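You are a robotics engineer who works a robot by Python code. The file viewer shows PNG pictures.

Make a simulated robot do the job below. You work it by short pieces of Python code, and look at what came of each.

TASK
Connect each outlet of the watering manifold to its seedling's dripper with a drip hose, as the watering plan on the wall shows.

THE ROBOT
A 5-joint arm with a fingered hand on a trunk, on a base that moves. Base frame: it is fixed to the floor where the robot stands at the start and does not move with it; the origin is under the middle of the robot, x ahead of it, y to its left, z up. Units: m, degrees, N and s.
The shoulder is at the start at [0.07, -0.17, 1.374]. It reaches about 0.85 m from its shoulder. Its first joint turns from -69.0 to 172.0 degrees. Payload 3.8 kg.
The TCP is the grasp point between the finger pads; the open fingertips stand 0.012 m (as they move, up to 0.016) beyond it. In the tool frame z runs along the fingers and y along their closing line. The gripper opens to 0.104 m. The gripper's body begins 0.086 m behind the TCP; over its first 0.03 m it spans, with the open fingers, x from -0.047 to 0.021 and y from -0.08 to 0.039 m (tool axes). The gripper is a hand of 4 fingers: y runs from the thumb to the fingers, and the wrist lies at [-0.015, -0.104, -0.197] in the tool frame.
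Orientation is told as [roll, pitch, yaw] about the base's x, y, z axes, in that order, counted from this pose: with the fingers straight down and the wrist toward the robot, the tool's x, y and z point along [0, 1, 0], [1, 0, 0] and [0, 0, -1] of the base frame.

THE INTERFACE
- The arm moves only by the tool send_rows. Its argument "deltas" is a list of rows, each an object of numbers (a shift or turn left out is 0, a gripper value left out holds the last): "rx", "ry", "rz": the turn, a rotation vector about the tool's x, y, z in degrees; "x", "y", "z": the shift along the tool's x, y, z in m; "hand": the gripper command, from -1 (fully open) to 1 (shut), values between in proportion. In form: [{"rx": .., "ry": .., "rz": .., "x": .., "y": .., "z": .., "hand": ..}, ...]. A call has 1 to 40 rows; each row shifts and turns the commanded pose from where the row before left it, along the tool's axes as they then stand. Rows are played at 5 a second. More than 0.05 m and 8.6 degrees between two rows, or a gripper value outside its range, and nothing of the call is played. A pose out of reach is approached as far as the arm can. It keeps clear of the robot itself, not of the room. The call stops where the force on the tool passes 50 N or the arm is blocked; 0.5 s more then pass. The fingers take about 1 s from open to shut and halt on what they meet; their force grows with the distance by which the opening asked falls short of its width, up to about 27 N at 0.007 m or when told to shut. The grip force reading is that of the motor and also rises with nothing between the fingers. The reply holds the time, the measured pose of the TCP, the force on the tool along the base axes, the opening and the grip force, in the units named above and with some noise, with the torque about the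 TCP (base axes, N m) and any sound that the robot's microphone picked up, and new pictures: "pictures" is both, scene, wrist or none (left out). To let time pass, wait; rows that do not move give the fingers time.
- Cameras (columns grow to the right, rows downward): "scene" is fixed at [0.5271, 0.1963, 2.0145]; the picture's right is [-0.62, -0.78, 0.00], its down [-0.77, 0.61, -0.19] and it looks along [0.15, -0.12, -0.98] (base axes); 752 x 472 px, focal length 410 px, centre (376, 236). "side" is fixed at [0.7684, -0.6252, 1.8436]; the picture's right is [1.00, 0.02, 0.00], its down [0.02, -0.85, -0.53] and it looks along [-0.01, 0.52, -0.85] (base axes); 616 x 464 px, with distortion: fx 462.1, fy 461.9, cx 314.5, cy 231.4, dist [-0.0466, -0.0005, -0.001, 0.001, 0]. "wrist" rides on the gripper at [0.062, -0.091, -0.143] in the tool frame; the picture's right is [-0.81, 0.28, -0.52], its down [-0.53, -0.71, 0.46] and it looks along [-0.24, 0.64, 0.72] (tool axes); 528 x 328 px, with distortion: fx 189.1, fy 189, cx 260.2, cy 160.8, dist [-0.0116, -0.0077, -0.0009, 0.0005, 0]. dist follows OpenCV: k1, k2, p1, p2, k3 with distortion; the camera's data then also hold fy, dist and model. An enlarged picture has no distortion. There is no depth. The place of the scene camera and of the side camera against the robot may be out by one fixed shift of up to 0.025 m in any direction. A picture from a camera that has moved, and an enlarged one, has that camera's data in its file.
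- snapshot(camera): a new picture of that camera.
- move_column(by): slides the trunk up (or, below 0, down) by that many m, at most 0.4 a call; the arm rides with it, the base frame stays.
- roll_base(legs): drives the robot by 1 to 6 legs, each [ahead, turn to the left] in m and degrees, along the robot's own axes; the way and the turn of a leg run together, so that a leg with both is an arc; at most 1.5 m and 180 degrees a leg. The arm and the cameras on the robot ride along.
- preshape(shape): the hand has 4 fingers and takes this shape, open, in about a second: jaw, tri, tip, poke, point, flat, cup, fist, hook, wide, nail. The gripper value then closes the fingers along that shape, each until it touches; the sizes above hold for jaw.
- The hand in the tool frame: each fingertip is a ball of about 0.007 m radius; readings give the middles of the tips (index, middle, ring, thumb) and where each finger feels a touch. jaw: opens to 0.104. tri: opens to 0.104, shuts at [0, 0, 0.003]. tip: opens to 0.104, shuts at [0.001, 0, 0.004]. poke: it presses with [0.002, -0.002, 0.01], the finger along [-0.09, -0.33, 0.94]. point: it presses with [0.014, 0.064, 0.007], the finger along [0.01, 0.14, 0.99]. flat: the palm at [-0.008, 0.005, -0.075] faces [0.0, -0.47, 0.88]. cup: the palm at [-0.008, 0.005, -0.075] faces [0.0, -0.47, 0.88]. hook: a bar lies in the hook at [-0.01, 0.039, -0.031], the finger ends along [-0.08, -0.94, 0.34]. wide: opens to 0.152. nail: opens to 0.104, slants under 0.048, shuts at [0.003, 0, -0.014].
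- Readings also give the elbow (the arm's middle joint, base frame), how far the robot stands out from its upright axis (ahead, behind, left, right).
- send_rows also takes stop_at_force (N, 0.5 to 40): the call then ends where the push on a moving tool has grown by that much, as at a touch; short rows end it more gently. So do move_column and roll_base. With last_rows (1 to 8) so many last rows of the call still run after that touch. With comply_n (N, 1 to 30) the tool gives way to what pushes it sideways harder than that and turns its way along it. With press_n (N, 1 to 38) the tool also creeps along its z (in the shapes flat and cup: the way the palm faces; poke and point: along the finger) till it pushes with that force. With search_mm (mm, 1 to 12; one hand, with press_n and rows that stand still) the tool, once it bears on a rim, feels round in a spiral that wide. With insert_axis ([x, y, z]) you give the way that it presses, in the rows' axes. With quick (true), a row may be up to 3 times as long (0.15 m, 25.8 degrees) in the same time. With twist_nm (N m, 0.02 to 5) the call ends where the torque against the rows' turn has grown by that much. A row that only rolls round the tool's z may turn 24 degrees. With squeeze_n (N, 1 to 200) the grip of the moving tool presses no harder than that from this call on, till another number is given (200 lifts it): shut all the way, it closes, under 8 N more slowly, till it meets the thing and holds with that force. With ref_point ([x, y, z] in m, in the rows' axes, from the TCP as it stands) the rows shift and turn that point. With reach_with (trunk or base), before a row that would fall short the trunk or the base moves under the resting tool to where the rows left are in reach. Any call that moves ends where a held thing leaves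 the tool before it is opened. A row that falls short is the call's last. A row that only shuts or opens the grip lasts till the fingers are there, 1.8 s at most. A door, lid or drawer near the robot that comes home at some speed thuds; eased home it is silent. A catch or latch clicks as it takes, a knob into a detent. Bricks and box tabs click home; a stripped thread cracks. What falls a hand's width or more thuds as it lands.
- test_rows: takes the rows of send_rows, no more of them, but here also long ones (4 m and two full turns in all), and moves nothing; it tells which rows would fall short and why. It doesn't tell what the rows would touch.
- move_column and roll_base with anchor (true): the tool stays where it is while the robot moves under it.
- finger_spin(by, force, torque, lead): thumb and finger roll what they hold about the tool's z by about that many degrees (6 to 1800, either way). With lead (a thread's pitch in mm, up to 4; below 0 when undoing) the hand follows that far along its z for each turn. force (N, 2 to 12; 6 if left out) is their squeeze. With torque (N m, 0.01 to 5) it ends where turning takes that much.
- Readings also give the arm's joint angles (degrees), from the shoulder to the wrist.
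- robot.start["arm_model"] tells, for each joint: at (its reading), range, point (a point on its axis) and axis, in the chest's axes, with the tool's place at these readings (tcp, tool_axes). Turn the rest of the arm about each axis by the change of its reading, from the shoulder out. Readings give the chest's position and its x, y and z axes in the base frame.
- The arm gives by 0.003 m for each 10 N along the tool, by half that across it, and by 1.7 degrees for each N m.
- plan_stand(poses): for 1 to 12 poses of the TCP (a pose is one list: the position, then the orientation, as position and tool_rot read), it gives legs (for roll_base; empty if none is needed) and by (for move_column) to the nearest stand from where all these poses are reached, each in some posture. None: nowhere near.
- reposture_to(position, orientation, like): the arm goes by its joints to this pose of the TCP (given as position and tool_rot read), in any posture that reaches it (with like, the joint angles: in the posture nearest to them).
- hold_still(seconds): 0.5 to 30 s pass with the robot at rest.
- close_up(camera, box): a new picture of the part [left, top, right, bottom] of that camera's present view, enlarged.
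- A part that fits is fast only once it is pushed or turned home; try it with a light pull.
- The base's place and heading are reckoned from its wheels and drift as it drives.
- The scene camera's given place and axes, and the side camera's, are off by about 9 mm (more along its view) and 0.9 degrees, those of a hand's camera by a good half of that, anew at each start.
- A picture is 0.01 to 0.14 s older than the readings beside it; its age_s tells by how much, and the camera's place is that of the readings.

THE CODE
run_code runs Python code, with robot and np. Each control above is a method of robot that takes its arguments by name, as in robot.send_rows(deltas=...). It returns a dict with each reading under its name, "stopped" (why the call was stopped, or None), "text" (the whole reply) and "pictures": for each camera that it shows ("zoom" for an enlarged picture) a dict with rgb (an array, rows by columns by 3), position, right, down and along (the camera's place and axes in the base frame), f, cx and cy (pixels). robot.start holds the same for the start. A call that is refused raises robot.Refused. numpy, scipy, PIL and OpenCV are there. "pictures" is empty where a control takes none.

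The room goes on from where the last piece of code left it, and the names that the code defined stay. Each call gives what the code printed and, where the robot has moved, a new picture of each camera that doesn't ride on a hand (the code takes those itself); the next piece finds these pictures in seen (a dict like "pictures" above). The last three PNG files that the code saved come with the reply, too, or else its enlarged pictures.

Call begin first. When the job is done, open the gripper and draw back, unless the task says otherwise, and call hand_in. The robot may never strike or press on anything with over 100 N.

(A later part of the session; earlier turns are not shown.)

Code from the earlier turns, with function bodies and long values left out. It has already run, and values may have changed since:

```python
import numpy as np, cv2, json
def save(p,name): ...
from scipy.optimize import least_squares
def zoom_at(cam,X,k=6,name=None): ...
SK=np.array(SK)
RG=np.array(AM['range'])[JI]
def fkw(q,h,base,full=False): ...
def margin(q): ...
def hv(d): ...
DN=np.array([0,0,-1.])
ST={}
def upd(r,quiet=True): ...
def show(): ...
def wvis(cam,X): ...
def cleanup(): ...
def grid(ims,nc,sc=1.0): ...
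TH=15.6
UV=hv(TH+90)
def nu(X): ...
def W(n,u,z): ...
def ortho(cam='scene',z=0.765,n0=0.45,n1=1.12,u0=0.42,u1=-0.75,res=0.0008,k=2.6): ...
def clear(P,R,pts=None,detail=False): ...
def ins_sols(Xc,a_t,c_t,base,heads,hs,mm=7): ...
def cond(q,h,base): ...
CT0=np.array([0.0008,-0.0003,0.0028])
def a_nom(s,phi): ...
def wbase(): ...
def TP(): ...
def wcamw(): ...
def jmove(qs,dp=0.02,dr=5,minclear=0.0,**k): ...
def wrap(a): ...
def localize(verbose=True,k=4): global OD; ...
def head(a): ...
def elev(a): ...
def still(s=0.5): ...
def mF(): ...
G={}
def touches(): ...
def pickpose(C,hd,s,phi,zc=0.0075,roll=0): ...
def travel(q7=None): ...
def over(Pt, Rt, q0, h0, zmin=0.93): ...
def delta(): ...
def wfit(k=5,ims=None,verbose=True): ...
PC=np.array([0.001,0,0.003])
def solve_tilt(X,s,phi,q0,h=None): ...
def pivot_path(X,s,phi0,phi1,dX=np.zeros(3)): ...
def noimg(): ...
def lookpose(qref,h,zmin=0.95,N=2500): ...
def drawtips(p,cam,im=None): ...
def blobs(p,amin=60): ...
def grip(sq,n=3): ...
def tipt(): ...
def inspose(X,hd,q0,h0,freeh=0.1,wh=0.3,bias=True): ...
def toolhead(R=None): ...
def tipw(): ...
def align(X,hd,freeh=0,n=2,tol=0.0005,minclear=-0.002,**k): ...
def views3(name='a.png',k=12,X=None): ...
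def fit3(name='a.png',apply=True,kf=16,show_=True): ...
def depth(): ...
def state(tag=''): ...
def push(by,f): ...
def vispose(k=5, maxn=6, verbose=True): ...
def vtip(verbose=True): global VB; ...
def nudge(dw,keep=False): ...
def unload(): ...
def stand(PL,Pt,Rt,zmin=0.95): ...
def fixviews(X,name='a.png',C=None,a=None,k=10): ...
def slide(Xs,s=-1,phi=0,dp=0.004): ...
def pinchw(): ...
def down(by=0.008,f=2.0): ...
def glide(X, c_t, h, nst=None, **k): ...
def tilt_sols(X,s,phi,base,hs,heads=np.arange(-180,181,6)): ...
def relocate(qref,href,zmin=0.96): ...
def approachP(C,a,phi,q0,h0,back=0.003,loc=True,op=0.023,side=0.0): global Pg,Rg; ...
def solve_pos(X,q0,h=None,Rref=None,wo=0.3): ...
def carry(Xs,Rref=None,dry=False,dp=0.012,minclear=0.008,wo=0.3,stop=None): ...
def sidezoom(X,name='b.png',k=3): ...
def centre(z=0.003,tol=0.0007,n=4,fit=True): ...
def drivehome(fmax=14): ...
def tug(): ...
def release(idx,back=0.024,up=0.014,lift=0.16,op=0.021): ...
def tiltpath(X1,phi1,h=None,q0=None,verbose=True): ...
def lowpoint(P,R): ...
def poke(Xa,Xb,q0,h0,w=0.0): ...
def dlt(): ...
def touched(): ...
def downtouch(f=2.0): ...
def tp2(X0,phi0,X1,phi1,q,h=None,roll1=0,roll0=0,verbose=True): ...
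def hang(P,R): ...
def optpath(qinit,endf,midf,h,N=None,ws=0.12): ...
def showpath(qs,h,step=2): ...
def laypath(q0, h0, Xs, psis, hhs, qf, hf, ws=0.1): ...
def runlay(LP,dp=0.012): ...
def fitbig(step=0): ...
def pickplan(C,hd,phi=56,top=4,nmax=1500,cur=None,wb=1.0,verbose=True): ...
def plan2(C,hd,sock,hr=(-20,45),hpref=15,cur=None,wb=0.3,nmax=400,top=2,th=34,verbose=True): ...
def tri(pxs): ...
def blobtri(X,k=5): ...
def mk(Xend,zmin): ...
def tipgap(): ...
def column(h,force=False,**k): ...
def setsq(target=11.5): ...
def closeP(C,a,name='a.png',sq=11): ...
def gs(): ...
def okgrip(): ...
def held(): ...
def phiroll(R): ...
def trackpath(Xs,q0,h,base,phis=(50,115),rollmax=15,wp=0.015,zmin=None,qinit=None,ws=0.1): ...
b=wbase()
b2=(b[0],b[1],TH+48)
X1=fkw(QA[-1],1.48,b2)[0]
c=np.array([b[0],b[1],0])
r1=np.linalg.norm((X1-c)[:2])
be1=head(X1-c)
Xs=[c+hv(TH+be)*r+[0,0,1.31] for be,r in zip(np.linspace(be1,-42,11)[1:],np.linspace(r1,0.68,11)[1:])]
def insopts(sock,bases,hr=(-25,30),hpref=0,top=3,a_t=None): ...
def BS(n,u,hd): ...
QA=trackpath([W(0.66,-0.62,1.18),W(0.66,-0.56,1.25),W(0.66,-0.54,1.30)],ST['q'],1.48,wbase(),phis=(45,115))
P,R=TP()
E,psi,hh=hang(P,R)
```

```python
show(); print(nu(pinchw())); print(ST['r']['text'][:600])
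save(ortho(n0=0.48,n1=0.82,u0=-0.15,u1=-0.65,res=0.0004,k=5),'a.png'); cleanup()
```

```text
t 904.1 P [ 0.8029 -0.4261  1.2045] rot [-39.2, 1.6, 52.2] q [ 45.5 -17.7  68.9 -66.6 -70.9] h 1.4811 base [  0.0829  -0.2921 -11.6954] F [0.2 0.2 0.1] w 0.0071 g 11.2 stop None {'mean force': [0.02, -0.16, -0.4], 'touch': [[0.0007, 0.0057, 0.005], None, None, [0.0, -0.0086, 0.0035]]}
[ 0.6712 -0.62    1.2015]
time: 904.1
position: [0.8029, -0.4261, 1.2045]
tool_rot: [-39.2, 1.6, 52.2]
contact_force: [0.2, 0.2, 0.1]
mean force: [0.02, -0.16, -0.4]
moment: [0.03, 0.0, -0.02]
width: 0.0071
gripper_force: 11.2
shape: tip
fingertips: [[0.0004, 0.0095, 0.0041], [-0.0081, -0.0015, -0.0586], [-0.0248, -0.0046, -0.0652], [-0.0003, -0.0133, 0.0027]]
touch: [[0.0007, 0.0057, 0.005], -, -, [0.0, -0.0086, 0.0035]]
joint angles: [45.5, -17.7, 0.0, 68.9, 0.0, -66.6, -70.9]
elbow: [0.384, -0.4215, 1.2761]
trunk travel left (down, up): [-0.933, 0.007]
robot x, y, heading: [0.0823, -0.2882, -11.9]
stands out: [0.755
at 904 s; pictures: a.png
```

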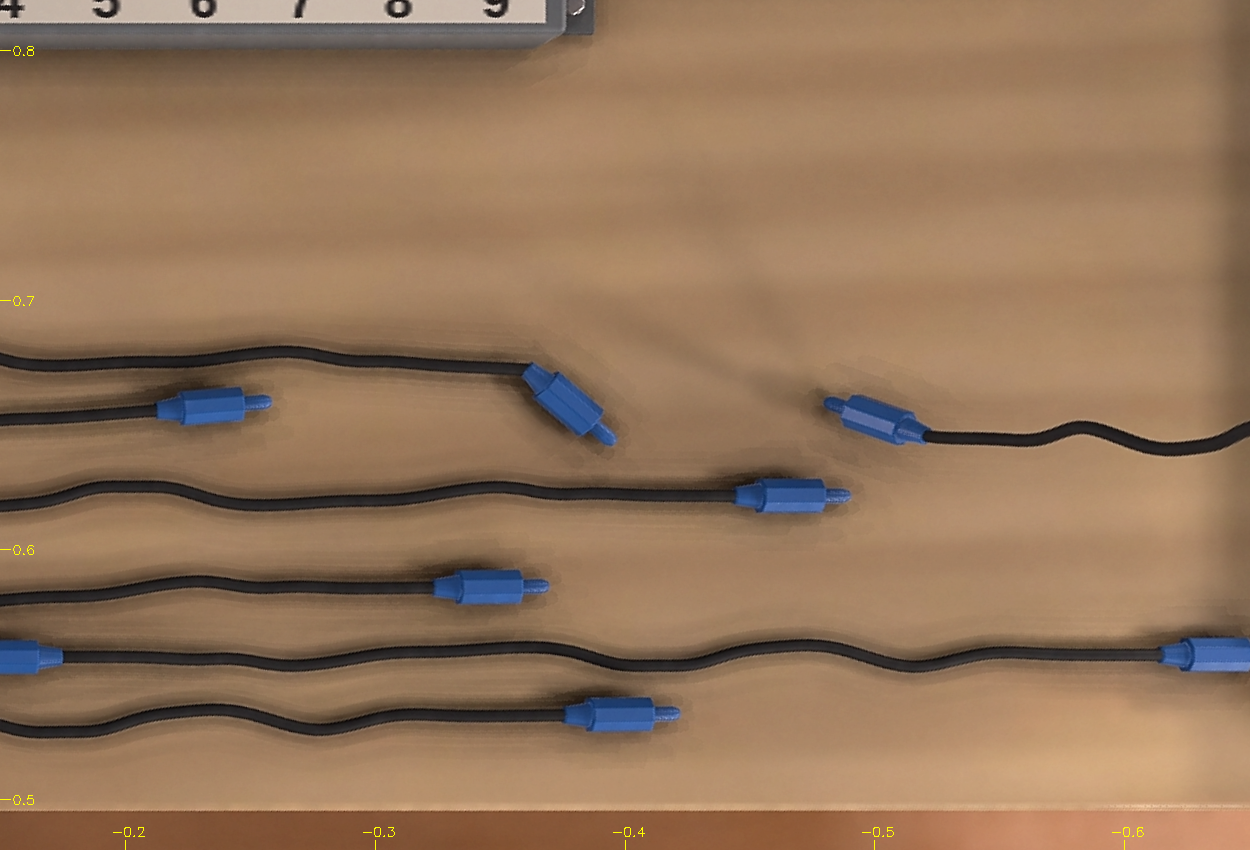

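```python
RG[1,0]=-16
b=wbase(); q0=ST['q'].copy(); q0[1]=max(q0[1],-15)
QA=trackpath([W(0.63,-0.68,1.25),W(0.58,-0.72,1.32)],q0,1.48,b,phis=(45,115))
b2=(b[0],b[1],TH+48); X1=fkw(QA[-1],1.48,b2)[0]; print(nu(X1))
c=np.array([b[0],b[1],0]); r1=np.linalg.norm((X1-c)[:2]); be1=head(X1-c)
Xs=[c+hv(TH+be)*r+[0,0,1.32] for be,r in zip(np.linspace(be1,0,6)[1:],np.linspace(r1,0.69,6)[1:])]
QB=trackpath(Xs,QA[-1],1.48,b2,qinit=np.array([15,50,124,-96,-25.]))
```

```text
[ 46. -11.  81. -76. -68.] [ 0.624 -0.702  1.253] phi 42 roll -3 plug head -59 clear 0.374
[ 47.  -8.  95. -87. -66.] [ 0.58  -0.72   1.322] phi 45 roll -1 plug head -63 clear 0.379
cost 7.5
[0.564  0.1391 1.3224]
[ 42.   2. 104. -89. -62.] [0.615 0.059 1.324] phi 49 roll -1 plug head 3 clear 0.419
[ 39.  12. 109. -93. -55.] [ 0.654 -0.026  1.322] phi 50 roll -3 plug head -8 clear 0.402
[ 35.  24. 114. -96. -48.] [ 0.681 -0.115  1.322] phi 53 roll -6 plug head -18 clear 0.395
[  29.   36.  118. -100.  -41.] [ 0.697 -0.207  1.322] phi 58 roll -11 plug head -28 clear 0.374
[  22.   48.  119. -105.  -35.] [ 0.701 -0.298  1.322] phi 64 roll -17 plug head -37 clear 0.364
cost 6.3
at 904 s; pictures: none, as the robot has not moved
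```

```python
def chk(fit=True):
    if fit: wfit()
    print(gs(),nu(pinchw()).round(3)); assert okgrip()
jmove(QA,dp=0.012,dr=4,minclear=0.05); still(0.5); chk()
upd(robot.roll_base(legs=[[0,float(TH+48-wbase()[2])]])); chk()
jmove(QB[:4],dp=0.016,dr=5,minclear=0.05); chk(False)
upd(robot.roll_base(legs=[[0.17,0]])); still(1); chk(); print(nu([*wbase()[:2],0]),wbase()[2]-TH)
localize()
P,R=TP(); E,psi,hh=hang(P,R); print(nu(E),psi,hh)
sidezoom(E+[0,0,0.2],'a.png',2); cleanup()
```

```text
hand c [ 0.  -0.2  7.6] ay 0.056 theta -30.7 good 0.41 bad 0.00 | el -14.8 head -61 | w 7.1 g 11.0 delta idx 1.5 th 2.8 along -3.7
tips d [ 0.7 22.8  1.4] w 7.1 g 11.0 [ 0.581 -0.721  1.322]
hand c [-2.6 -0.2  6.8] ay 0.022 theta -50.1 good 0.39 bad 0.04 | el 4.6 head 11 | w 5.5 g 11.2 delta idx -0.0 th 1.7 along -4.2
tips d [ 0.7 22.1  1.7] w 5.5 g 11.2 [0.577 0.128 1.321]
tips d [ 1.  24.1  1.1] w 5.0 g 11.1 [ 0.703 -0.226  1.32 ]
hand c [-2.3 -0.   7.4] ay 0.032 theta -46.9 good 0.61 bad 0.00 | el 13.9 head -28 | w 5.0 g 11.4 delta idx -1.0 th -0.1 along -5.0
tips d [-0.1 22.1  1.3] w 5.0 g 11.4 [ 0.822 -0.102  1.32 ]
[ 0.1312 -0.1742  0.    ] 46.49384504565319
no rings
[ 0.7349 -0.0561  0.8492] 76.0584498036762 152.11365602142405
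at 924 s; pictures: scene, side, a.png
```

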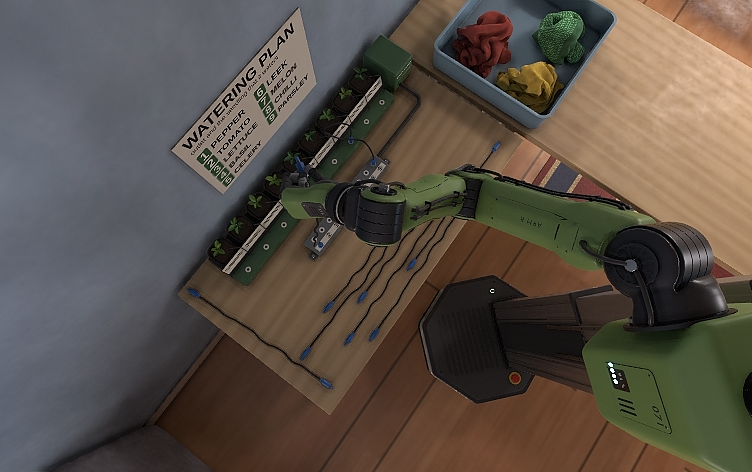

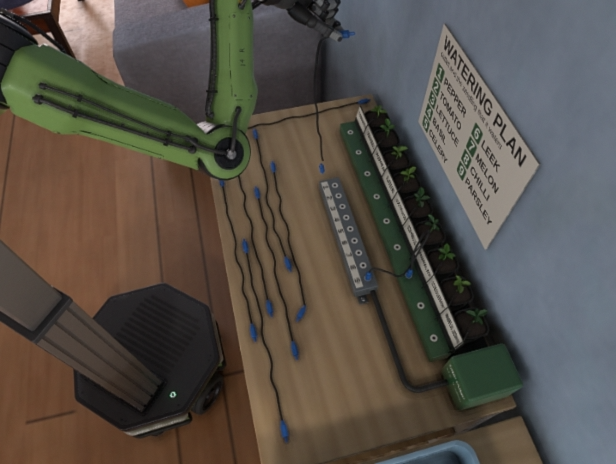

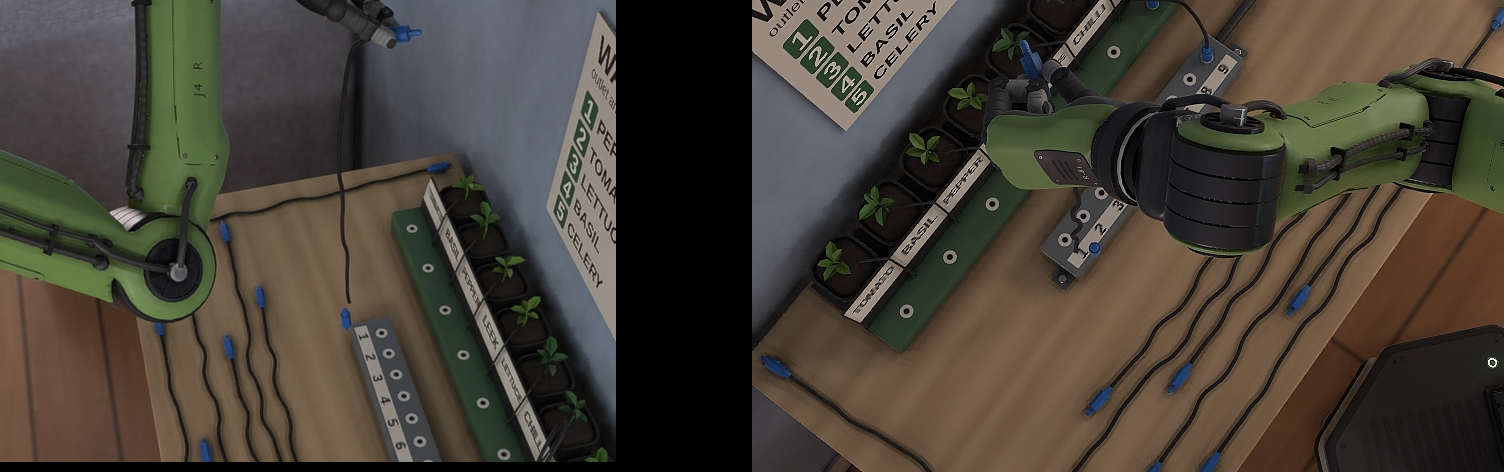

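```python
still(2); Sx=blobtri(W(0.79,-0.06,0.84)); print(nu(Sx)); X=pinchw(); print(gs()); touches()
save(grid([zoom_at('side',Sx+[0,0,0.02],10),zoom_at('scene',Sx,10),zoom_at('side',X,7),zoom_at('scene',X,9)],2),'a.png'); cleanup()
```

```text
[ 0.7513 -0.0744  0.8655]
tips d [-0.1 22.1  1.3] w 5.0 g 11.3
touch [([0.5, 6.0, 4.8], 'z 558.0'), None, None, ([1.6, -7.1, 4.3], 'z 559.7')]
at 929 s; pictures: scene, side, a.png
```

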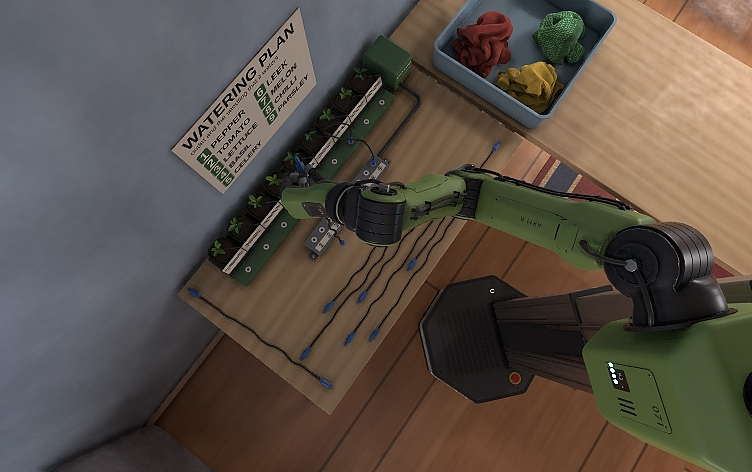

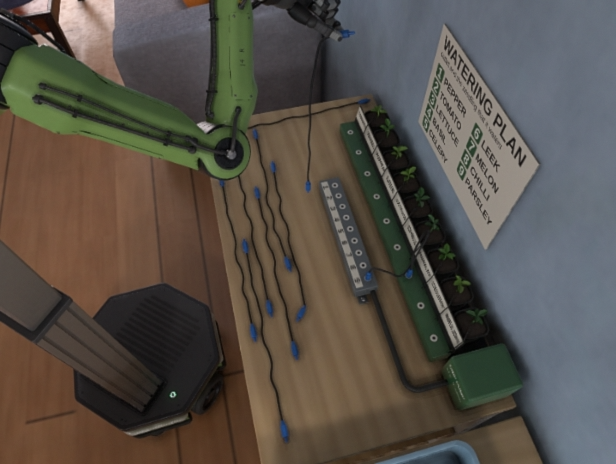

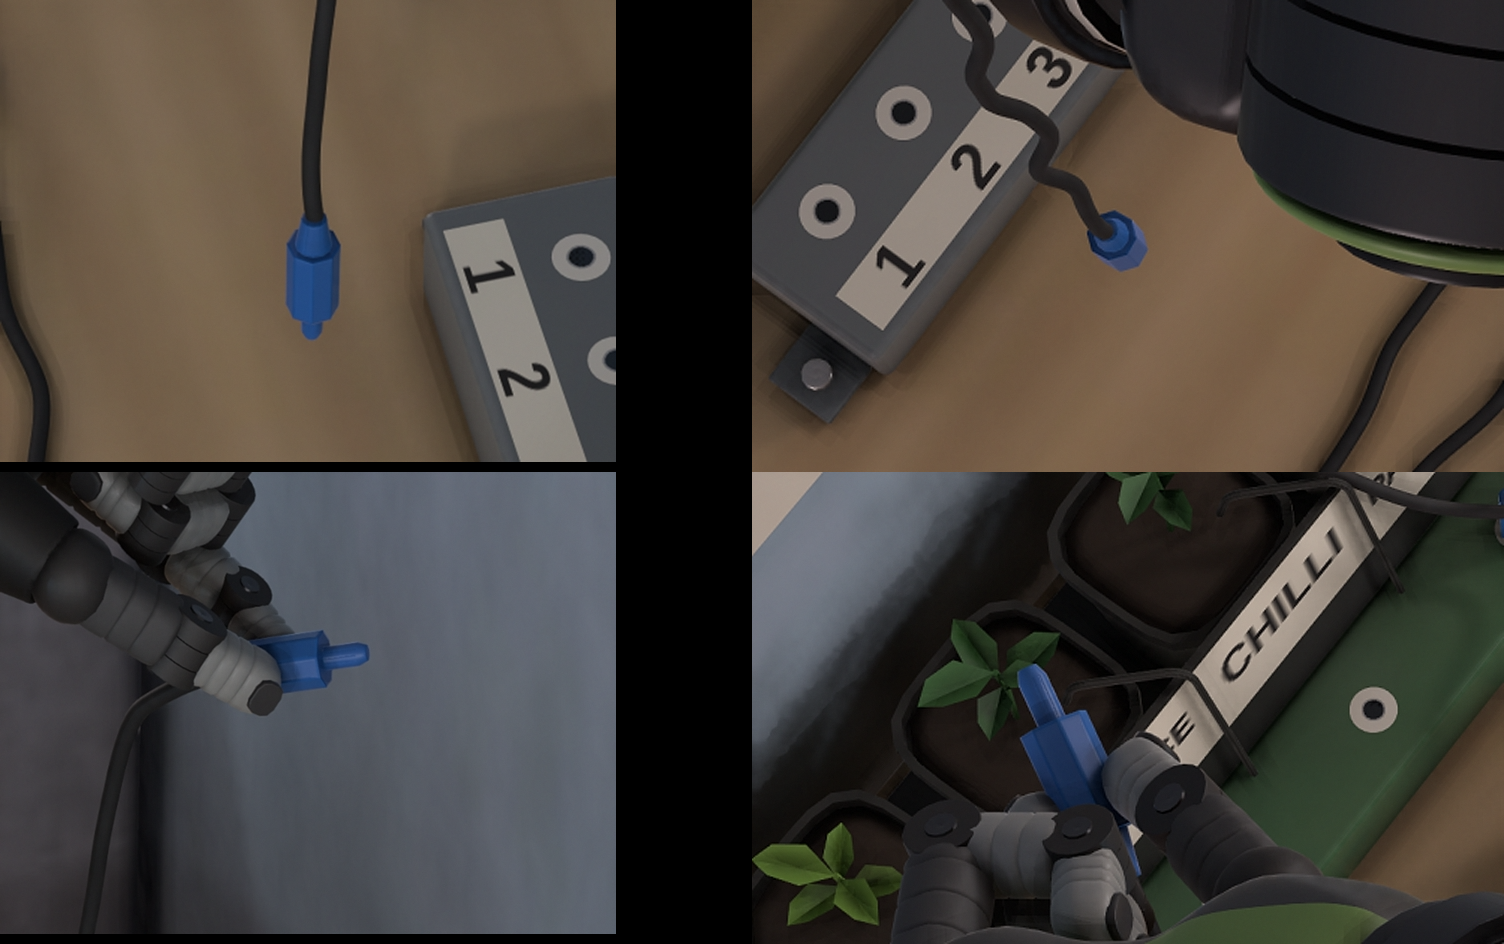

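```python
b=wbase()
for hd in (42,46,50,54,58): o=insopts(14,[(b[0],b[1],TH+hd)],top=1,hr=(-20,25),hpref=0)
def lay3(start,Xs,phis,end,ws=0.1,wb=0.12):
    # start,end: (q,h,beta); the base only turns
    N=len(Xs); b=wbase(); y0=np.r_[start[0],start[1]*100,start[2]]; y1=np.r_[end[0],end[1]*100,end[2]]
    def f(x):
        Y=np.r_[y0[None],x.reshape(-1,7),y1[None]]; e=[(np.diff(Y,axis=0)*[ws,ws,ws,ws,ws,ws*1.2,wb*2]).ravel()]
        for k in range(N):
            y=Y[k+1]; P,R=fkw(y[:5],y[5]/100,(b[0],b[1],TH+y[6])); ph,ro=phiroll(R)
            e.append(np.r_[(P+R@PC-Xs[k])/0.006,(ph-phis[k])/12,ro/12,np.maximum(0,10-np.minimum(y[:5]-RG[:,0],RG[:,1]-y[:5]))*0.6])
        return np.concatenate(e)
    x0=np.array([y0+(y1-y0)*t for t in np.linspace(0,1,N+2)[1:-1]])
    lo=np.tile(np.r_[RG[:,0]+1,95,-40],N); hi=np.tile(np.r_[RG[:,1]-1,148.01,100],N)
    s=least_squares(f,np.clip(x0.ravel(),lo+0.001,hi-0.001),bounds=(lo,hi),max_nfev=60); out=[(y[:5],y[5]/100,y[6]) for y in s.x.reshape(-1,7)]+[end]
    for q,h,be in out:
        P,R,pts,_=fkw(q,h,(b[0],b[1],TH+be),True); print(q.round(),'h %.2f beta %.0f'%(h,be),'X',nu(P).round(3),'phi %.0f roll %.0f'%phiroll(R),'plug head %.0f el %.0f'%(head(R@G['a']),elev(R@G['a'])),'clear %.3f'%clear(P,R,pts))
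    return out
o=insopts(14,[(b[0],b[1],TH+48)],top=1,hr=(-20,25),hpref=0)[0]
Xs=[W(0.69,-0.66,1.28),W(0.69,-0.67,1.22),W(0.72,-0.58,1.18),W(0.76,-0.49,1.11),W(0.80,-0.40,1.04),W(0.84,-0.32,0.98)]
L3=lay3((ST['q'],1.48,8),Xs,[55,52,45,35,15,-15],(o['q2'],o['h2']+0.10,48))
```

```text
cost 1.06 base n,u [ 0.131 -0.174] hd 42 | H 19 h 1.06 q [ 18.  51.  89. -84. 126.] cond 0.40 clear 0.008
   cost 0.79 base n,u [ 0.131 -0.174] hd 46 | H 9 h 1.03 q [ 19.  56.  89. -95. 133.] cond 0.42 clear 0.010
   cost 0.57 base n,u [ 0.131 -0.174] hd 50 | H 2 h 1.06 q [ 15.  57.  85. -97. 142.] cond 0.42 clear 0.015
   cost 0.64 base n,u [ 0.131 -0.174] hd 54 | H -3 h 1.12 q [  9.  57.  77. -94. 152.] cond 0.35 clear 0.015
   cost 0.94 base n,u [ 0.131 -0.174] hd 58 | H -5 h 1.19 q [  4.  55.  68. -87. 160.] cond 0.26 clear 0.015
   cost 0.68 base n,u [ 0.131 -0.174] hd 48 | H 5 h 1.03 q [ 19.  57.  88. -98. 136.] cond 0.43 clear 0.015
[  24.   52.  106. -100.  -17.] h 1.45 beta 9 X [ 0.691 -0.657  1.283] phi 56 roll -7 plug head -92 el 12 clear 0.342
[  18.   57.   99. -102.    4.] h 1.44 beta 14 X [ 0.691 -0.668  1.223] phi 51 roll -3 plug head -108 el 8 clear 0.329
[  13.   54.   98. -105.   24.] h 1.46 beta 21 X [ 0.721 -0.579  1.183] phi 41 roll 0 plug head -115 el -2 clear 0.300
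[  11.   50.   95. -105.   47.] h 1.44 beta 28 X [ 0.76  -0.49   1.113] phi 28 roll 5 plug head -123 el -15 clear 0.264
[  12.   48.   93. -105.   74.] h 1.39 beta 35 X [ 0.799 -0.4    1.043] phi 8 roll 9 plug head -133 el -34 clear 0.200
[  12.   48.   94. -105.  105.] h 1.32 beta 41 X [ 0.84  -0.32   0.982] phi -15 roll 8 plug head -145 el -57 clear 0.149
[ 19.  57.  88. -98. 136.] h 1.13 beta 48 X [ 0.941 -0.272  0.909] phi -47 roll -2 plug head -33 el -90 clear 0.049
at 929 s; pictures: none, as the robot has not moved
```

```python
def lay3(start,Xs,phis,hds,end,ws=0.1,wb=0.12):
    N=len(Xs); b=wbase(); y0=np.r_[start[0],start[1]*100,start[2]]; y1=np.r_[end[0],end[1]*100,end[2]]
    def f(x):
        Y=np.r_[y0[None],x.reshape(-1,7),y1[None]]; e=[(np.diff(Y,axis=0)*[ws,ws,ws,ws,ws,ws*1.2,wb*2]).ravel()]
        for k in range(N):
            y=Y[k+1]; P,R=fkw(y[:5],y[5]/100,(b[0],b[1],TH+y[6])); ph,ro=phiroll(R)
            e.append(np.r_[(P+R@PC-Xs[k])/0.006,(ph-phis[k])/12,ro/15,wrap(head(np.cross(R[:,1],-DN))-hds[k])/12,np.maximum(0,10-np.minimum(y[:5]-RG[:,0],RG[:,1]-y[:5]))*0.6])
        return np.concatenate(e)
    x0=np.array([y0+(y1-y0)*t for t in np.linspace(0,1,N+2)[1:-1]])
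    lo=np.tile(np.r_[RG[:,0]+1,95,-40],N); hi=np.tile(np.r_[RG[:,1]-1,148.01,100],N)
    s=least_squares(f,np.clip(x0.ravel(),lo+0.001,hi-0.001),bounds=(lo,hi),max_nfev=60); out=[(y[:5],y[5]/100,y[6]) for y in s.x.reshape(-1,7)]+[end]
    for q,h,be in out:
        P,R,pts,_=fkw(q,h,(b[0],b[1],TH+be),True); print(q.round(),'h %.2f beta %.0f'%(h,be),'X',nu(P).round(3),'phi %.0f roll %.0f'%phiroll(R),'plug head %.0f el %.0f'%(head(R@G['a']),elev(R@G['a'])),'clear %.3f'%clear(P,R,pts))
    return out
L3=lay3((ST['q'],1.48,8),Xs,[55,52,45,35,15,-15],[-92,-115,-140,-160,-172,-175],(o['q2'],o['h2']+0.10,48))
```

```text
[  24.   51.  105. -100.  -16.] h 1.46 beta 10 X [ 0.691 -0.657  1.283] phi 55 roll -8 plug head -93 el 12 clear 0.341
[  18.   56.   96. -102.    9.] h 1.46 beta 15 X [ 0.691 -0.668  1.223] phi 48 roll -2 plug head -112 el 5 clear 0.327
[  14.   52.   94. -106.   35.] h 1.48 beta 21 X [ 0.722 -0.581  1.182] phi 34 roll 3 plug head -125 el -9 clear 0.299
[  14.   47.   86. -105.   62.] h 1.48 beta 28 X [ 0.76  -0.49   1.113] phi 19 roll 4 plug head -140 el -24 clear 0.268
[  14.   44.   84. -105.   88.] h 1.43 beta 35 X [ 0.799 -0.4    1.043] phi 2 roll 5 plug head -151 el -40 clear 0.205
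[  14.   45.   88. -105.  113.] h 1.34 beta 41 X [ 0.84  -0.32   0.982] phi -17 roll 4 plug head -159 el -60 clear 0.153
[ 19.  57.  88. -98. 136.] h 1.13 beta 48 X [ 0.941 -0.272  0.909] phi -47 roll -2 plug head -33 el -90 clear 0.049
at 929 s; pictures: none, as the robot has not moved
```

```python
def turnto(be):
    d=float(wrap(TH+be-wbase()[2]))
    if abs(d)>0.7: upd(robot.roll_base(legs=[[0,d]]))
def run3(L):
    for q,h,be in L:
        dh=h-ST['h']
        if dh>0: column(h)
        turnto(be)
        if dh<-0.05: column(ST['h']+dh/2)
        jmove([q],dp=0.014,dr=4.5,minclear=0.01); column(h); chk(False)
turnto(10); chk(False); run3(L3[:1]); still(3); wfit()
Sx=blobtri(pinchw()+[0,0,-0.45]+UV*0.05); print('S',nu(Sx))
run3(L3[1:4]); still(); wfit()
sidezoom(W(0.72,-0.55,0.9),'a.png',2); cleanup()
```

```text
tips d [-0.1 22.1  1.3] w 5.6 g 11.8 [ 0.732 -0.519  1.321]
tips d [-0.1 22.1  1.3] w 5.6 g 11.3 [ 0.689 -0.659  1.281]
hand c [-3.6  0.1  8. ] ay -0.017 theta -54.5 good 0.56 bad 0.00 | el 19.7 head -94 | w 6.2 g 10.7 delta idx -0.2 th 0.3 along -6.5
S [ 0.6979 -0.5937  0.8212]
tips d [-0.2 22.1  0.7] w 6.6 g 10.8 [ 0.689 -0.671  1.221]
tips d [ 1.5 22.2  1. ] w 6.6 g 11.3 [ 0.721 -0.584  1.178]
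tips d [ 2.  24.2  1.8] w 6.3 g 11.5 [ 0.758 -0.493  1.109]
hand c [ 0.8 -0.2  7.6] ay 0.047 theta -32.6 good 0.31 bad 0.10 | el -37.8 head -137 | w 6.3 g 11.3 delta idx 0.9 th 3.6 along -3.3
at 955 s; pictures: scene, side, a.png
```

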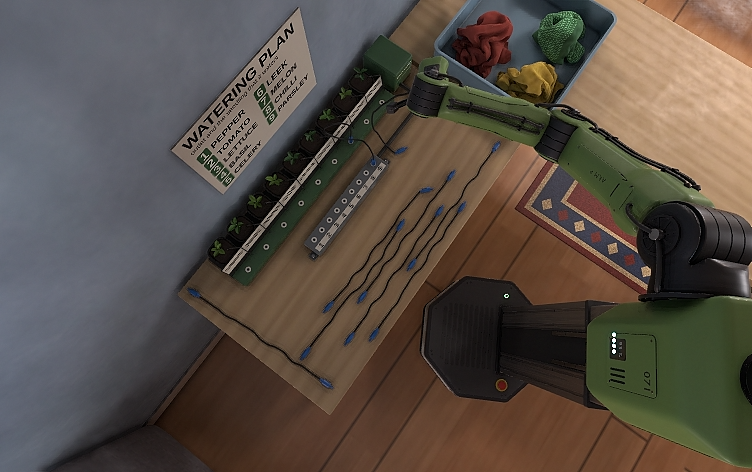

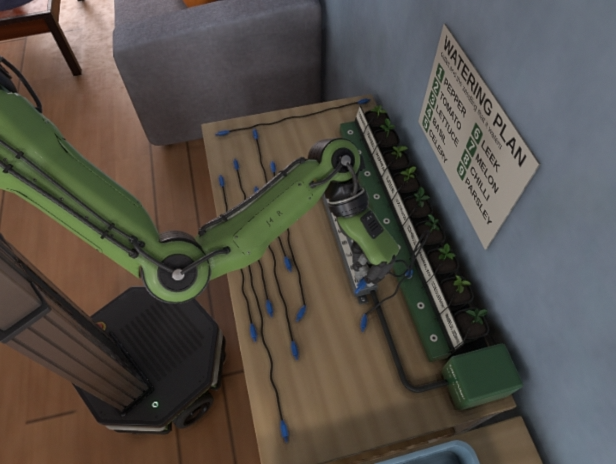

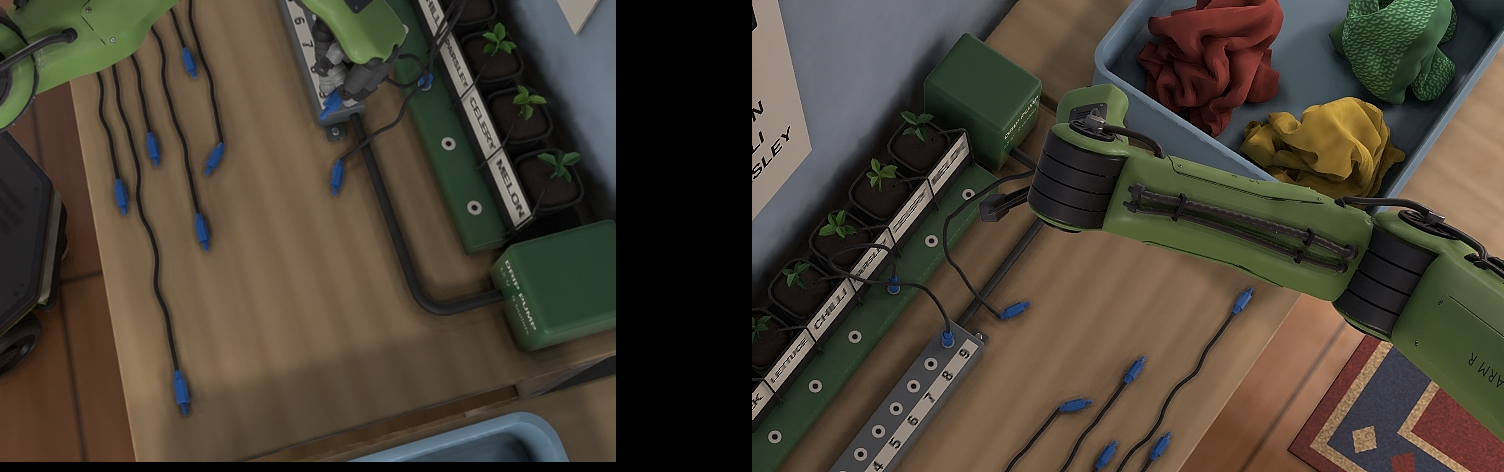

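```python
G['a']=a_nom(-1,90-48); G['c']=PC+G['a']*0.005
run3(L3[2::-1]); 
Xs=[W(0.66,-0.74,1.27),W(0.66,-0.74,1.20),W(0.67,-0.70,1.13),W(0.72,-0.60,1.08),W(0.77,-0.50,1.02),W(0.81,-0.41,0.99),W(0.85,-0.32,0.96)]
L4=lay3((ST['q'],1.48,wbase()[2]-TH),Xs,[55,55,50,42,28,10,-15],[-100,-105,-115,-135,-155,-168,-175],(o['q2'],o['h2']+0.10,48))
run3(L4[:1]); still(2); run3(L4[1:3]); still(); wfit()
sidezoom(W(0.70,-0.6,0.85),'a.png',2.5); cleanup()
```

```text
tips d [ 2.  24.2  1.8] w 6.2 g 11.0 [ 0.721 -0.583  1.178]
tips d [ 2.  24.2  1.8] w 6.2 g 10.8 [ 0.69  -0.669  1.219]
tips d [ 2.  24.2  1.8] w 5.8 g 11.3 [ 0.688 -0.661  1.28 ]
[ 17.  61.  97. -96.  -4.] h 1.46 beta 10 X [ 0.661 -0.737  1.272] phi 59 roll -4 plug head -107 el 17 clear 0.358
[ 10.  62.  92. -95.  10.] h 1.44 beta 13 X [ 0.661 -0.738  1.203] phi 56 roll -3 plug head -115 el 14 clear 0.311
[  6.  60.  88. -98.  25.] h 1.43 beta 18 X [ 0.671 -0.698  1.133] phi 50 roll -0 plug head -124 el 8 clear 0.252
[   9.   54.   85. -103.   45.] h 1.42 beta 25 X [ 0.72  -0.599  1.083] phi 36 roll 5 plug head -134 el -6 clear 0.258
[  12.   50.   82. -105.   68.] h 1.39 beta 32 X [ 0.769 -0.5    1.023] phi 19 roll 8 plug head -144 el -22 clear 0.205
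[  13.   47.   83. -105.   91.] h 1.37 beta 37 X [ 0.809 -0.41   0.993] phi 1 roll 8 plug head -153 el -40 clear 0.174
[  14.   47.   88. -105.  114.] h 1.31 beta 42 X [ 0.85  -0.32   0.962] phi -18 roll 5 plug head -161 el -60 clear 0.139
[ 19.  57.  88. -98. 136.] h 1.13 beta 48 X [ 0.94  -0.272  0.909] phi -47 roll -2 plug head 125 el -88 clear 0.050
tips d [ 2.  24.2  1.8] w 5.8 g 11.2 [ 0.659 -0.744  1.269]
tips d [ 1.2 24.2  2.2] w 6.3 g 11.3 [ 0.662 -0.741  1.201]
tips d [ 0.7 23.1  1.6] w 5.9 g 11.2 [ 0.672 -0.699  1.131]
hand c [-4.2  0.   8.4] ay 0.009 theta -57.8 good 0.53 bad 0.00 | el 18.1 head -124 | w 5.9 g 11.0 delta idx 0.2 th 2.0 along -7.1
at 980 s; pictures: scene, side, a.png
```

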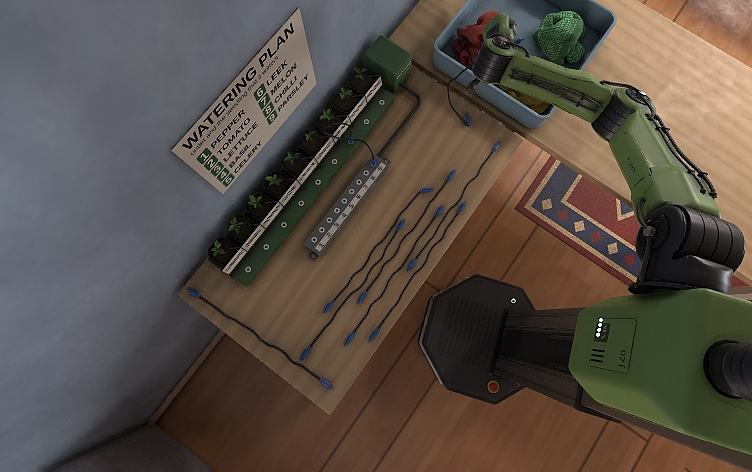

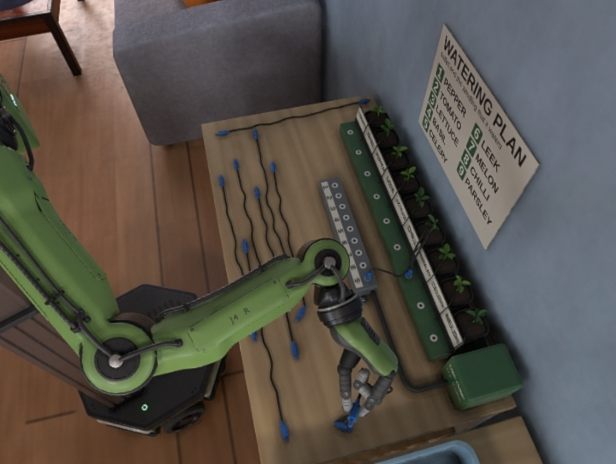

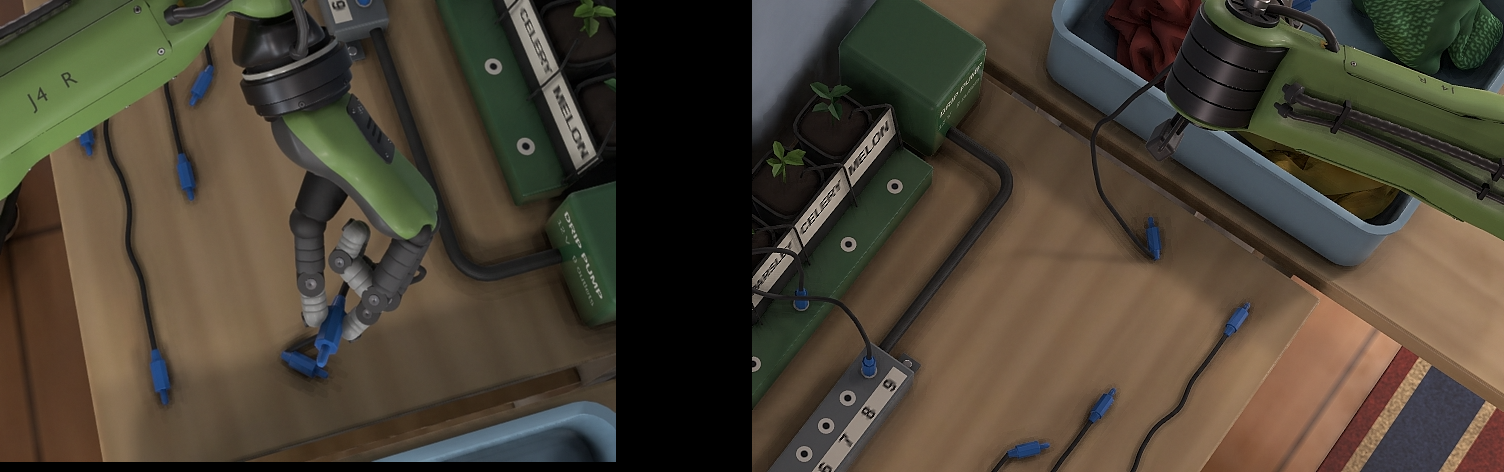

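```python
def fitbig(step=(0,)):
    best=None; c0,a0=G['c'].copy(),G['a'].copy(); th0=np.arctan2(a0[0],a0[2]); al=max(0.003,float((c0-PC)@a0))
    for d in step:
        th=th0+np.radians(d); G['a']=np.array([np.sin(th),0,np.cos(th)]); G['c']=PC+G['a']*al
        if wfit(verbose=False) is None: continue
        sc=G['good']-G['bad']
        if best is None or sc>best[0]: best=(sc,G['c'].copy(),G['a'].copy())
    G['c'],G['a']=best[1],best[2]; return wfit()
run3(L4[3:5]); fitbig((0,-15)); run3(L4[5:7]); still(); fitbig((0,-15))
sidezoom(W(0.80,-0.45,0.85),'a.png',2.5); cleanup()
```

```text
tips d [ 2.1 23.6  0.8] w 5.9 g 11.8 [ 0.72  -0.601  1.078]
tips d [ 2.1 23.6  0.8] w 5.9 g 11.3 [ 0.771 -0.5    1.021]
hand c [ 2.8 -0.2  6.2] ay 0.011 theta -40.5 good 0.28 bad 0.09 | el -29.8 head -142 | w 5.9 g 11.3 delta idx 2.0 th 4.1 along -0.1
tips d [ 1.9 22.8  1.3] w 5.6 g 11.0 [ 0.81  -0.412  0.99 ]
tips d [ 0.7 22.3  1.2] w 5.7 g 11.3 [ 0.854 -0.321  0.96 ]
hand c [-4.1 -0.1  7.2] ay 0.028 theta -62.0 good 0.60 bad 0.00 | el -45.8 head -162 | w 5.7 g 11.3 delta idx -0.2 th 1.2 along -6.3
at 997 s; pictures: scene, side, a.png
```

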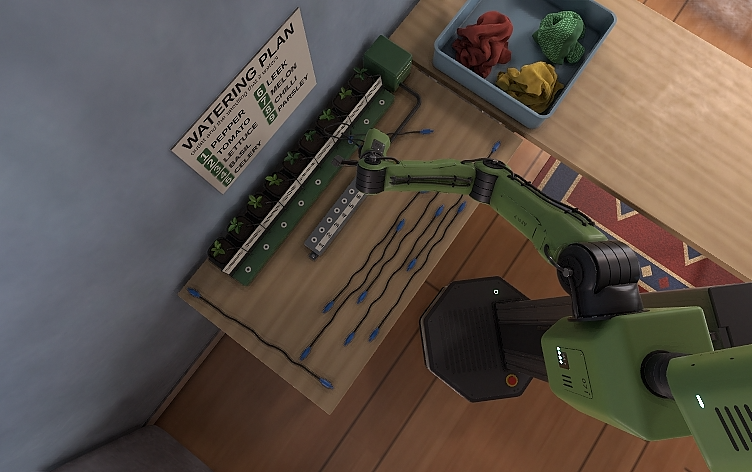

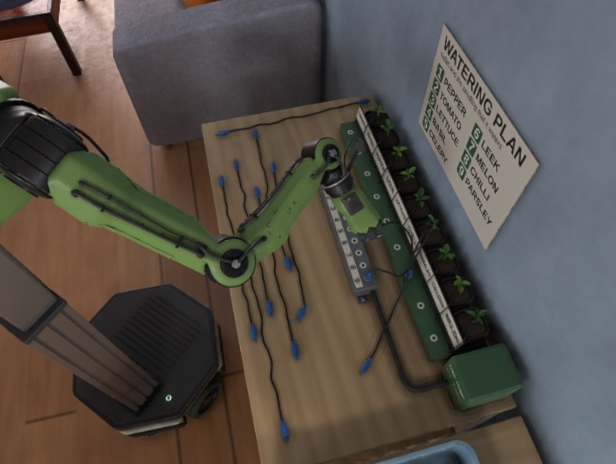

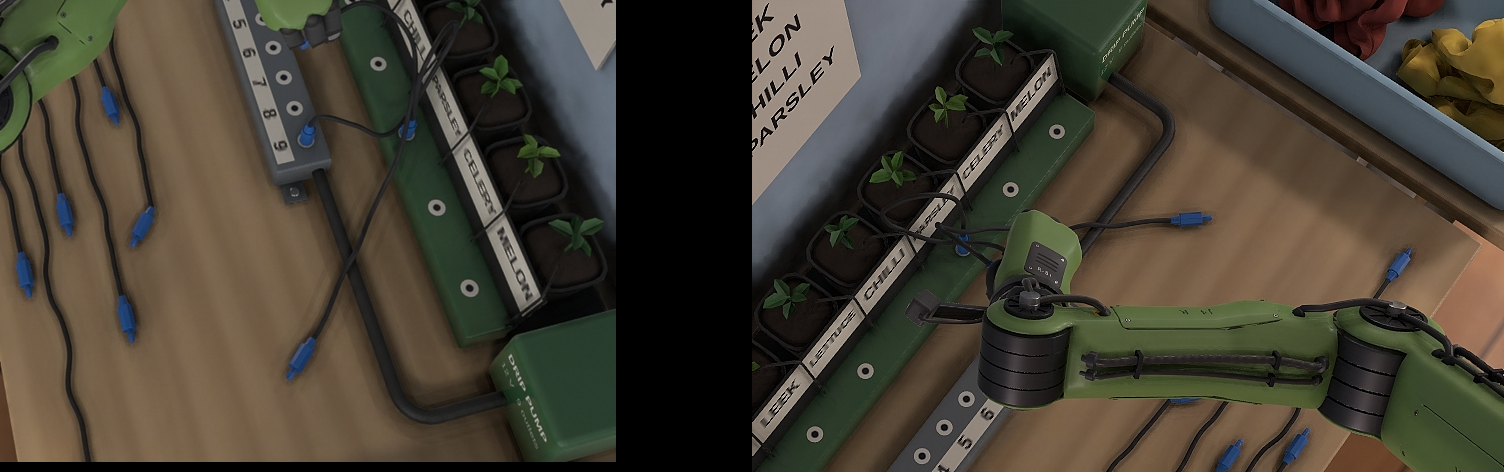

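```python
localize(); b=wbase(); print(nu([*b[:2],0]),b[2]-TH)
for hd in (38,42,46,50,54): o=insopts(14,[(b[0],b[1],TH+hd)],top=1,hr=(-20,25),hpref=0)
S=SK[14]
for H in (0,10,20):
    q,h,P,R=inspose(S+[0,0,-0.012],H,np.array([10,60,88,-90,145.]),1.05,bias=False); print(H,q.round(),round(h,3),'H %.0f'%head(R[:,2]),'tilt %.1f'%(90+elev(R@G['a'])),clear(*fkw(q,h,wbase(),True)[:3],True))
cleanup()
```

```text
loc 4 of 4 shift [-0.0046  0.0014  1.0933] rms 0.18 pose fix [-0.0018  0.0006 -0.3421] [-0.0337 -0.0276 -0.0015] OD [-0.0009  0.0024  1.5205]
[ 0.1259 -0.1719  0.    ] 43.07268971331664
   cost 1.08 base n,u [ 0.126 -0.172] hd 46 | H 14 h 1.00 q [  6.  65.  97. -84. 151.] cond 0.28 clear 0.003
   cost 0.81 base n,u [ 0.126 -0.172] hd 50 | H 5 h 1.00 q [  5.  67.  95. -93. 158.] cond 0.33 clear 0.008
   cost 0.88 base n,u [ 0.126 -0.172] hd 54 | H -5 h 1.00 q [   5.   68.   90. -101.  162.] cond 0.39 clear 0.006
0 [ 26.  61. 100. -93. 132.] 0.902 H 13 tilt 0.0 (np.float64(-0.08428511762109372), (np.int64(25), np.int64(0)))
10 [ 21.  61. 100. -91. 136.] 0.93 H 14 tilt 0.0 (np.float64(-0.06284139863647945), (np.int64(25), np.int64(0)))
20 [  7.  62.  97. -76. 146.] 1.016 H 20 tilt 0.0 (np.float64(0.0015073632370807971), (np.int64(15), np.int64(9)))
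at 997 s; pictures: 1408_zoom.png, 1409_zoom.png
```

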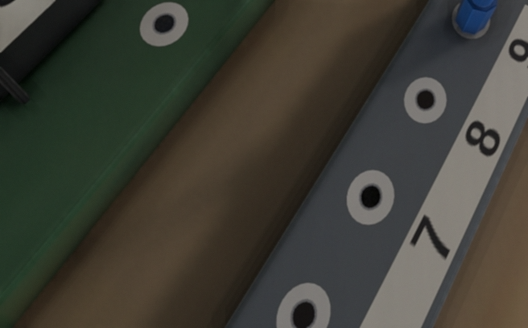

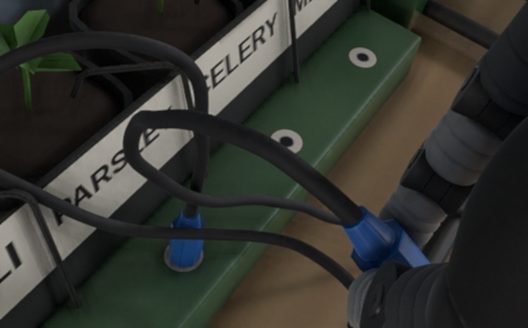

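```python
def blend(q1,h1,n=4,be=None,minclear=0.01,check=True):
    q0,h0=ST['q'].copy(),ST['h']; b0=wbase()[2]-TH
    for t in np.linspace(0,1,n+1)[1:]:
        q=q0+(q1-q0)*t; h=h0+(h1-h0)*t
        if be is not None: turnto(b0+(be-b0)*t)
        if h>ST['h']: column(h)
        jmove([q],dp=0.014,dr=4.5,minclear=minclear); column(h)
        if check: chk(False)
o=insopts(14,[(b[0],b[1],TH+50)],top=1,hr=(-20,25),hpref=0)[0]
for t in (0.25,0.5,0.75,1):
    P,R,pts,_=fkw(ST['q']+(o['q2']-ST['q'])*t,ST['h']+(o['h2']+0.07-ST['h'])*t,(b[0],b[1],b[2]+(TH+50-b[2])*t),True); print(nu(P).round(3),round(clear(P,R,pts),3))
blend(o['q2'],o['h2']+0.07,4,be=50); still(); fitbig((0,-10)); localize()
fixviews(pinchw(),'a.png',k=6); cleanup()
```

```text
cost 0.81 base n,u [ 0.126 -0.172] hd 50 | H 5 h 1.00 q [  5.  67.  95. -93. 158.] cond 0.33 clear 0.008
[ 0.877 -0.307  0.937] 0.113
[ 0.902 -0.303  0.915] 0.082
[ 0.924 -0.291  0.896] 0.054
[ 0.941 -0.272  0.879] 0.03
tips d [ 1.8 22.9  1.3] w 6.5 g 10.5 [ 0.878 -0.309  0.935]
tips d [ 0.2 23.6  1.1] w 6.0 g 11.1 [ 0.905 -0.302  0.913]
tips d [ 1.4 23.6  1. ] w 6.1 g 10.9 [ 0.928 -0.29   0.896]
tips d [ 1.1 23.9  0.8] w 6.7 g 11.7 [ 0.946 -0.273  0.88 ]
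hand c [-3.3 -0.   7.8] ay 0.000 theta -60.8 good 0.50 bad 0.00 | el -88.4 head 57 | w 6.7 g 10.9 delta idx 0.4 th 1.7 along -5.6
no rings
at 1010 s; pictures: scene, side, a.png
```

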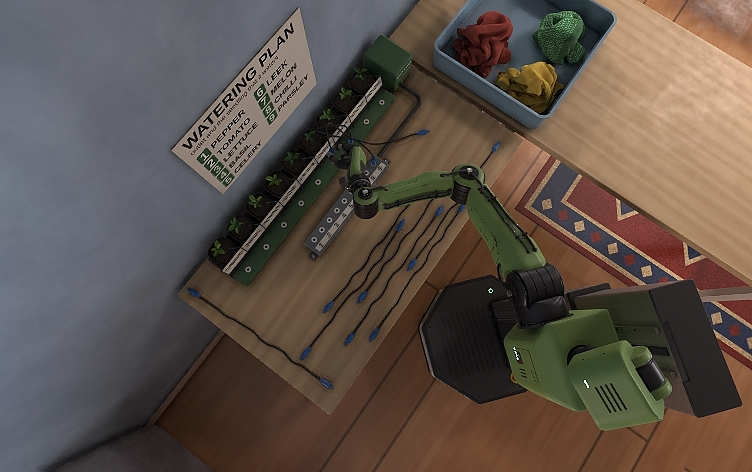

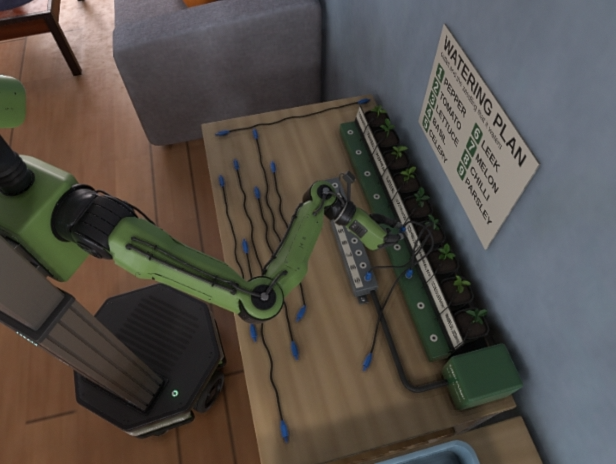

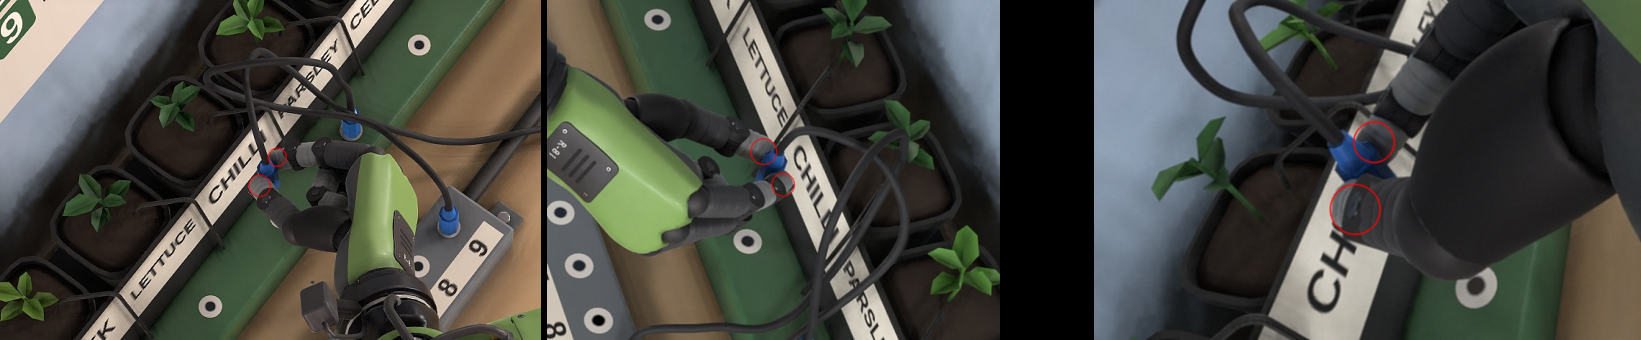

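```python
cam=wcamw(); v,uv=wvis(cam,SK); print(np.c_[np.arange(18),v,uv].round())
im=robot.snapshot(camera='wrist')['pictures']['wrist']['rgb']; im=cv2.resize(im,None,fx=2.5,fy=2.5)
for i,x in enumerate(uv): 
    if np.isfinite(x).all() and abs(x).max()<2000: cv2.putText(im,str(i),tuple((x*2.5).astype(int)),0,0.5,(255,255,0),1)
save(im,'a.png'); cleanup()
```

```text
[[     0.      0.    584.   2074.]
 [     1.      0.    480.   1062.]
 [     2.      0.    443.    697.]
 [     3.      0.    424.    509.]
 [     4.      0.    412.    395.]
 [     5.      0.    404.    318.]
 [     6.      0.    398.    262.]
 [     7.      0.    394.    220.]
 [     8.      0.    391.    188.]
 [     9.      0. -18926.  76616.]
 [    10.      0.   -345.   2947.]
 [    11.      0.    139.    879.]
 [    12.      0.    230.    491.]
 [    13.      0.    269.    327.]
 [    14.      0.    290.    236.]
 [    15.      0.    303.    179.]
 [    16.      0.    313.    139.]
 [    17.      0.    319.    110.]]
at 1010 s; pictures: a.png
```

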